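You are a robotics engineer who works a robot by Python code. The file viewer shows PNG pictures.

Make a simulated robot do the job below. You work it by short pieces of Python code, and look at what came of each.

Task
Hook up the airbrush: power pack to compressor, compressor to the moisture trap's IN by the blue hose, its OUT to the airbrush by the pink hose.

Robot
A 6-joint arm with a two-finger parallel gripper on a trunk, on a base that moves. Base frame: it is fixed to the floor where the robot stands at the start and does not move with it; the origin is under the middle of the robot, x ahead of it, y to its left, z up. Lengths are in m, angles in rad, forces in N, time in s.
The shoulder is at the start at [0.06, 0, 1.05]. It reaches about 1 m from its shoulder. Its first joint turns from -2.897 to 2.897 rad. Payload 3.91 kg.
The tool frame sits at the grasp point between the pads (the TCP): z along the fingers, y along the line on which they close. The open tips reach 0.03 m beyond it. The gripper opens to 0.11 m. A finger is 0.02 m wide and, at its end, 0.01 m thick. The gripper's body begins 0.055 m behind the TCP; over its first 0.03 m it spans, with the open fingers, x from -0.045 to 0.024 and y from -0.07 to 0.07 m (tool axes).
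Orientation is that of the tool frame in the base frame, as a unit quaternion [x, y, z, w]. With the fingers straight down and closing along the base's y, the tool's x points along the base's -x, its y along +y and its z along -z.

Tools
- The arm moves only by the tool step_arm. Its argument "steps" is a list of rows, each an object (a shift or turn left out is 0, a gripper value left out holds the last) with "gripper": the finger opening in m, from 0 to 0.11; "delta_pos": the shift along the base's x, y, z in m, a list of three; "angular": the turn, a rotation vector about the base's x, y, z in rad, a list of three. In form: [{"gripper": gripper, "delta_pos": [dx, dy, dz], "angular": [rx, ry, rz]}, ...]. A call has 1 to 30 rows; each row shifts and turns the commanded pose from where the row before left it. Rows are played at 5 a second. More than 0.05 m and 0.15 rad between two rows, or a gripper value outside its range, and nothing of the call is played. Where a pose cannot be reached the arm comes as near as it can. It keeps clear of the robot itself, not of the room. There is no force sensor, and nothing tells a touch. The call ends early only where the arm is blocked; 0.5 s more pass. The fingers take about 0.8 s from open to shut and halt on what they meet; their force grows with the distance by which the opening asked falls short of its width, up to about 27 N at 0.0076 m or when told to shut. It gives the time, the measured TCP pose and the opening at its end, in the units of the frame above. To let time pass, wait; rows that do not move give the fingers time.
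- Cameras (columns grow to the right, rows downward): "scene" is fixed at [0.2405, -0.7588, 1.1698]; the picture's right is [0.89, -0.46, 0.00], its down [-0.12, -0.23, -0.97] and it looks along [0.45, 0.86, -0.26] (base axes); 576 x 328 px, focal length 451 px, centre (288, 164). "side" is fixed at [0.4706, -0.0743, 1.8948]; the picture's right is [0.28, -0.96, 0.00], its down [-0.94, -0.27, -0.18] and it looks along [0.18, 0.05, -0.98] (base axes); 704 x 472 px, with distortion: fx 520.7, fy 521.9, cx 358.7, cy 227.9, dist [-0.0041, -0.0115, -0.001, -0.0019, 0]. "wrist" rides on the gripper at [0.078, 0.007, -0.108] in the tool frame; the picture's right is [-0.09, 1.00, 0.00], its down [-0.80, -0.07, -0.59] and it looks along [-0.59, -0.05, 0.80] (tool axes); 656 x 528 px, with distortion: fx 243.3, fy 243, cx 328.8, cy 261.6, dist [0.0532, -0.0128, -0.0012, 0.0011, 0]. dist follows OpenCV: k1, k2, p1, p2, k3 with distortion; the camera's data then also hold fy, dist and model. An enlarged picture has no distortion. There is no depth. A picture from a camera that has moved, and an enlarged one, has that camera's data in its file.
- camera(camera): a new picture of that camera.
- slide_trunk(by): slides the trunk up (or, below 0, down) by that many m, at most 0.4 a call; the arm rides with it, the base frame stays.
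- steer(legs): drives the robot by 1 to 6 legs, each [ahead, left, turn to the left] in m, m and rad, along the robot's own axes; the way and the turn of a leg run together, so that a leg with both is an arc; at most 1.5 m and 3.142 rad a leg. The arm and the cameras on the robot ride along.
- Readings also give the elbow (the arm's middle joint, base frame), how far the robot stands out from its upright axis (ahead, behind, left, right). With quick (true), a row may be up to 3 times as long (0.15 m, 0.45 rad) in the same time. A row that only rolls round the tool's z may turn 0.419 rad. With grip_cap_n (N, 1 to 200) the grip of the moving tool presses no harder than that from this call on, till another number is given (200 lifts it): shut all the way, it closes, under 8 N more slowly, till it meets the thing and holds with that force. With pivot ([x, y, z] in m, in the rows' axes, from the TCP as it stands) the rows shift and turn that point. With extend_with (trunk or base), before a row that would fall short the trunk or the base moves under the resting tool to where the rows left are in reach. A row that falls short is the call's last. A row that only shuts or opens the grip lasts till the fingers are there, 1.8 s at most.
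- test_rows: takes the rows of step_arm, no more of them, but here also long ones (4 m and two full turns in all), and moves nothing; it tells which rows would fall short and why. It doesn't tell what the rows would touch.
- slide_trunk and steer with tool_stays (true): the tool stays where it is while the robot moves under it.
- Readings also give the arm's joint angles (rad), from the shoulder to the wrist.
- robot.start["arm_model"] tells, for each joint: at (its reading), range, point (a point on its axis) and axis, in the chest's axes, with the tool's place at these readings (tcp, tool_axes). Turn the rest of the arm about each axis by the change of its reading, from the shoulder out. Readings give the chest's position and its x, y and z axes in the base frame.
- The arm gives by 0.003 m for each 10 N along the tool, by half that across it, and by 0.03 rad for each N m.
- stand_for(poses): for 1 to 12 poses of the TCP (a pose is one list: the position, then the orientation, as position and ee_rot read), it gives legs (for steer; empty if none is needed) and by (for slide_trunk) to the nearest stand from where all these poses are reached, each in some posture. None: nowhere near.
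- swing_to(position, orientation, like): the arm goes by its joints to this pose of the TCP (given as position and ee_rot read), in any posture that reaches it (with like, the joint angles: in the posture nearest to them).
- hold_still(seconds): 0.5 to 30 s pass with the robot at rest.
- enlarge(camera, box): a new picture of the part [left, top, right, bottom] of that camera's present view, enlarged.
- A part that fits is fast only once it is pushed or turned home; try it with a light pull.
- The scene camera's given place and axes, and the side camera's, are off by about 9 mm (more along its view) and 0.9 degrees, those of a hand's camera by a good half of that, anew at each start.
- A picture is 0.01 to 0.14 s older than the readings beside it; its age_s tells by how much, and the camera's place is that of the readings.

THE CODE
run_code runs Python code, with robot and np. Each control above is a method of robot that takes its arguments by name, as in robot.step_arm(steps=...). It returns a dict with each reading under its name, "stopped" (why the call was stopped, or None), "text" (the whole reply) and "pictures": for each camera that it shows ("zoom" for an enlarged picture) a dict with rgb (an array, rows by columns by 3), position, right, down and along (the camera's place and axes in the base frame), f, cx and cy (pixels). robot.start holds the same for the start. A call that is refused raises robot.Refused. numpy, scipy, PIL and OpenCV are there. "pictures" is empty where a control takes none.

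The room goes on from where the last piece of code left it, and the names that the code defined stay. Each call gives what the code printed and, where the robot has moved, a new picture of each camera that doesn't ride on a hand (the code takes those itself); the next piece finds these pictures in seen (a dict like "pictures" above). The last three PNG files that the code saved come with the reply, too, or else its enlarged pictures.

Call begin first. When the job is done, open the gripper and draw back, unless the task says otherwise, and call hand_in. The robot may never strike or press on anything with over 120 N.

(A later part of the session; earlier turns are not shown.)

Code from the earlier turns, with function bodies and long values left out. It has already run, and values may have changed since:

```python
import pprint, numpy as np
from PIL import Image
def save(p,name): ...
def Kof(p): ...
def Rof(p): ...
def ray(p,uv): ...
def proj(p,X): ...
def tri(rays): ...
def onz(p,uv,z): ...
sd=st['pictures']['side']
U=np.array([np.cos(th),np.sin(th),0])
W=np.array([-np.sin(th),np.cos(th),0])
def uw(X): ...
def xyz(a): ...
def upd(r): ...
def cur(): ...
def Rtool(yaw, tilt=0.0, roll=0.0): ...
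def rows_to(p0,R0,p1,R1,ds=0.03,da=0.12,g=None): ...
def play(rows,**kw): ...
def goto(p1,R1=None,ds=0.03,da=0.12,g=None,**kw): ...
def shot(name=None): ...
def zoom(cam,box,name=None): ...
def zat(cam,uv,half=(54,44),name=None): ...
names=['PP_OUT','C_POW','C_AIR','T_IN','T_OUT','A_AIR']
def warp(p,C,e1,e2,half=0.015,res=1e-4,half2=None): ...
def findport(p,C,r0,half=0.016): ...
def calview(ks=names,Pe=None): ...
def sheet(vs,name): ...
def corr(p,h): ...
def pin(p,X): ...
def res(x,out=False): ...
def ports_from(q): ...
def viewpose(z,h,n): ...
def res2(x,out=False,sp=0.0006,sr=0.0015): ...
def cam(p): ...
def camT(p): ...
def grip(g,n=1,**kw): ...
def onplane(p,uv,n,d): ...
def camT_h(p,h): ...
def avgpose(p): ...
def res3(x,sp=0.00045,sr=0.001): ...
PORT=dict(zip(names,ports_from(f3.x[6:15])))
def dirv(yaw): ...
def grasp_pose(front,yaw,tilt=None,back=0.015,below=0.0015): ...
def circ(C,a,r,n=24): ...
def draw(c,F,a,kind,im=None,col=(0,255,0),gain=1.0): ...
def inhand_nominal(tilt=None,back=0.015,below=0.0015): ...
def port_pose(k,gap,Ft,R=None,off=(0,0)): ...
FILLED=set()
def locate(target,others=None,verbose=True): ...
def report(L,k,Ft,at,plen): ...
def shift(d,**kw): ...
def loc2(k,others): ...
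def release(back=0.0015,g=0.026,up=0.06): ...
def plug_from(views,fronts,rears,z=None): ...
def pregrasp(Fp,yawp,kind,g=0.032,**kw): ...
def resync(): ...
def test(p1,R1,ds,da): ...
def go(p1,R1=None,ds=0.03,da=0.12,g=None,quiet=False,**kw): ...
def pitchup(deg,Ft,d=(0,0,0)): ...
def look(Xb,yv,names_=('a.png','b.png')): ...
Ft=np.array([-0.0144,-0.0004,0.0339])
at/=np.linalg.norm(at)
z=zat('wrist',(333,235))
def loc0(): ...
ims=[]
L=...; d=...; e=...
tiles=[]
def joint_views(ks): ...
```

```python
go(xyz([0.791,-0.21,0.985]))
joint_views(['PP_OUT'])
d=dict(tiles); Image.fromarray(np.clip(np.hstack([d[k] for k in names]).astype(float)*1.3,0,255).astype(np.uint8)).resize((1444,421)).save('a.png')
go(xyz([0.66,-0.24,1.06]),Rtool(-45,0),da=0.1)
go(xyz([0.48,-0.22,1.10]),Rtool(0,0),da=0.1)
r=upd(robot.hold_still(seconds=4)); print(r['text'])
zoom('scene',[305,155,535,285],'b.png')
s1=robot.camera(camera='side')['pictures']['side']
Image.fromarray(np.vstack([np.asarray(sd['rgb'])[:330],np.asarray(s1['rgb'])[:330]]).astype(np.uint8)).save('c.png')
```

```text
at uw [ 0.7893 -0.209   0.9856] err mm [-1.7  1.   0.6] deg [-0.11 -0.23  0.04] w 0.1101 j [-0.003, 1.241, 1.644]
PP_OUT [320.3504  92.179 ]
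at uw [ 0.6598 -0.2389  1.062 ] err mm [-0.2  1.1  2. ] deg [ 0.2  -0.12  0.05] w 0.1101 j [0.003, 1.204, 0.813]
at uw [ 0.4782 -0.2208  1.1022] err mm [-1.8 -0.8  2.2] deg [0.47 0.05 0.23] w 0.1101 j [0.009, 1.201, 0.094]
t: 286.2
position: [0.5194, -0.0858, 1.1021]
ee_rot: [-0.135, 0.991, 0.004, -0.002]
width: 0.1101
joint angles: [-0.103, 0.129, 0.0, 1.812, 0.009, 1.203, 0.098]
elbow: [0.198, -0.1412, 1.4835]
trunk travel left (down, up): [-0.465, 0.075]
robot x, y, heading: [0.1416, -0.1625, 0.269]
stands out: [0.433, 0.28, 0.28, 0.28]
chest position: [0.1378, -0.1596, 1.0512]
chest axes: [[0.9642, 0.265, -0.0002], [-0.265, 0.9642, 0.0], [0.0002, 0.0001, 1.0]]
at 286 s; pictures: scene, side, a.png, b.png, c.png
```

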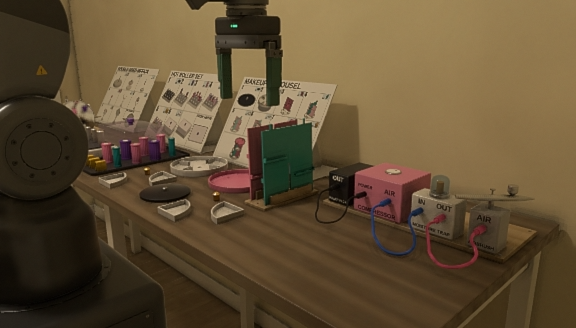

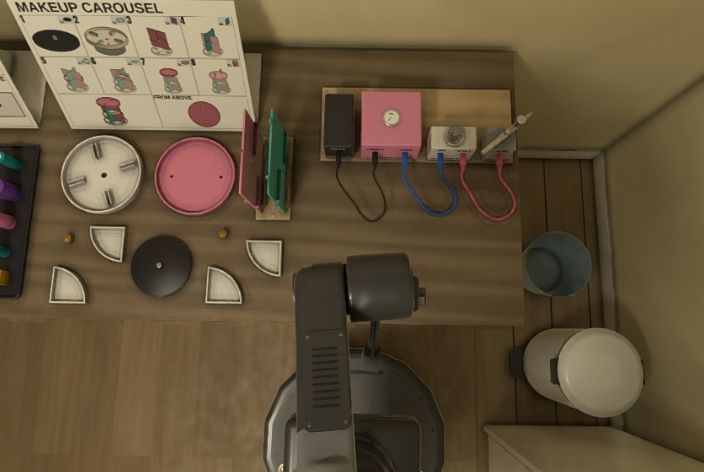

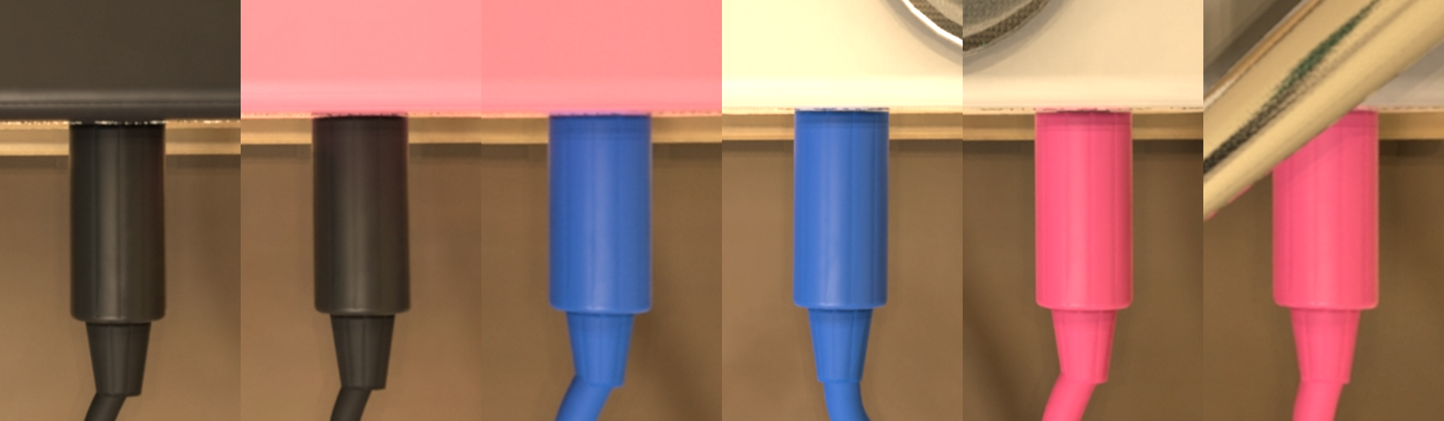

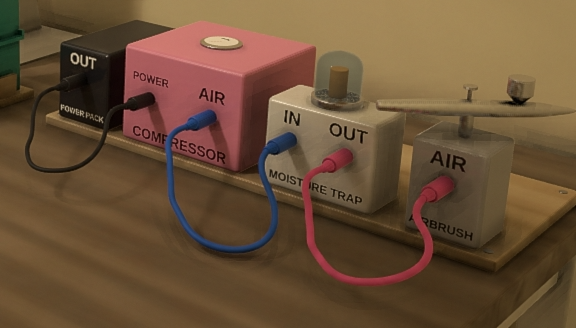

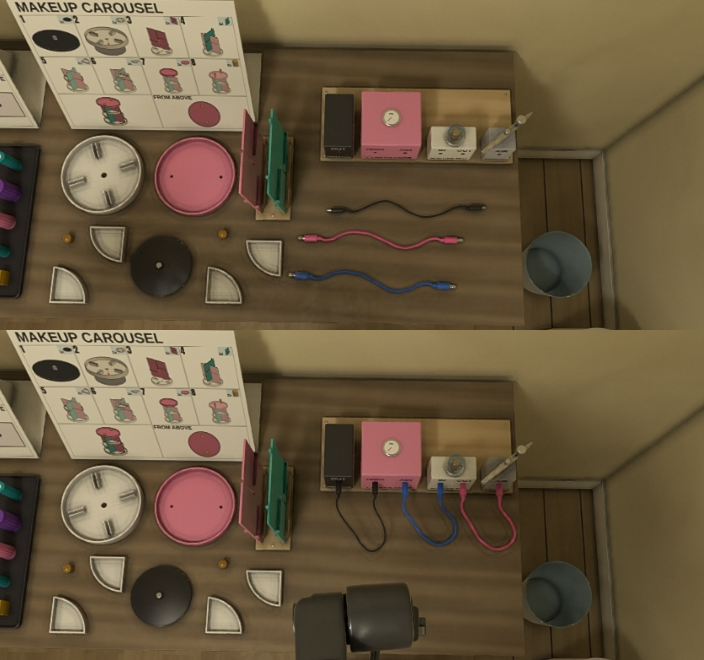

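Request:
hand_in()

```text
Handed in.
```

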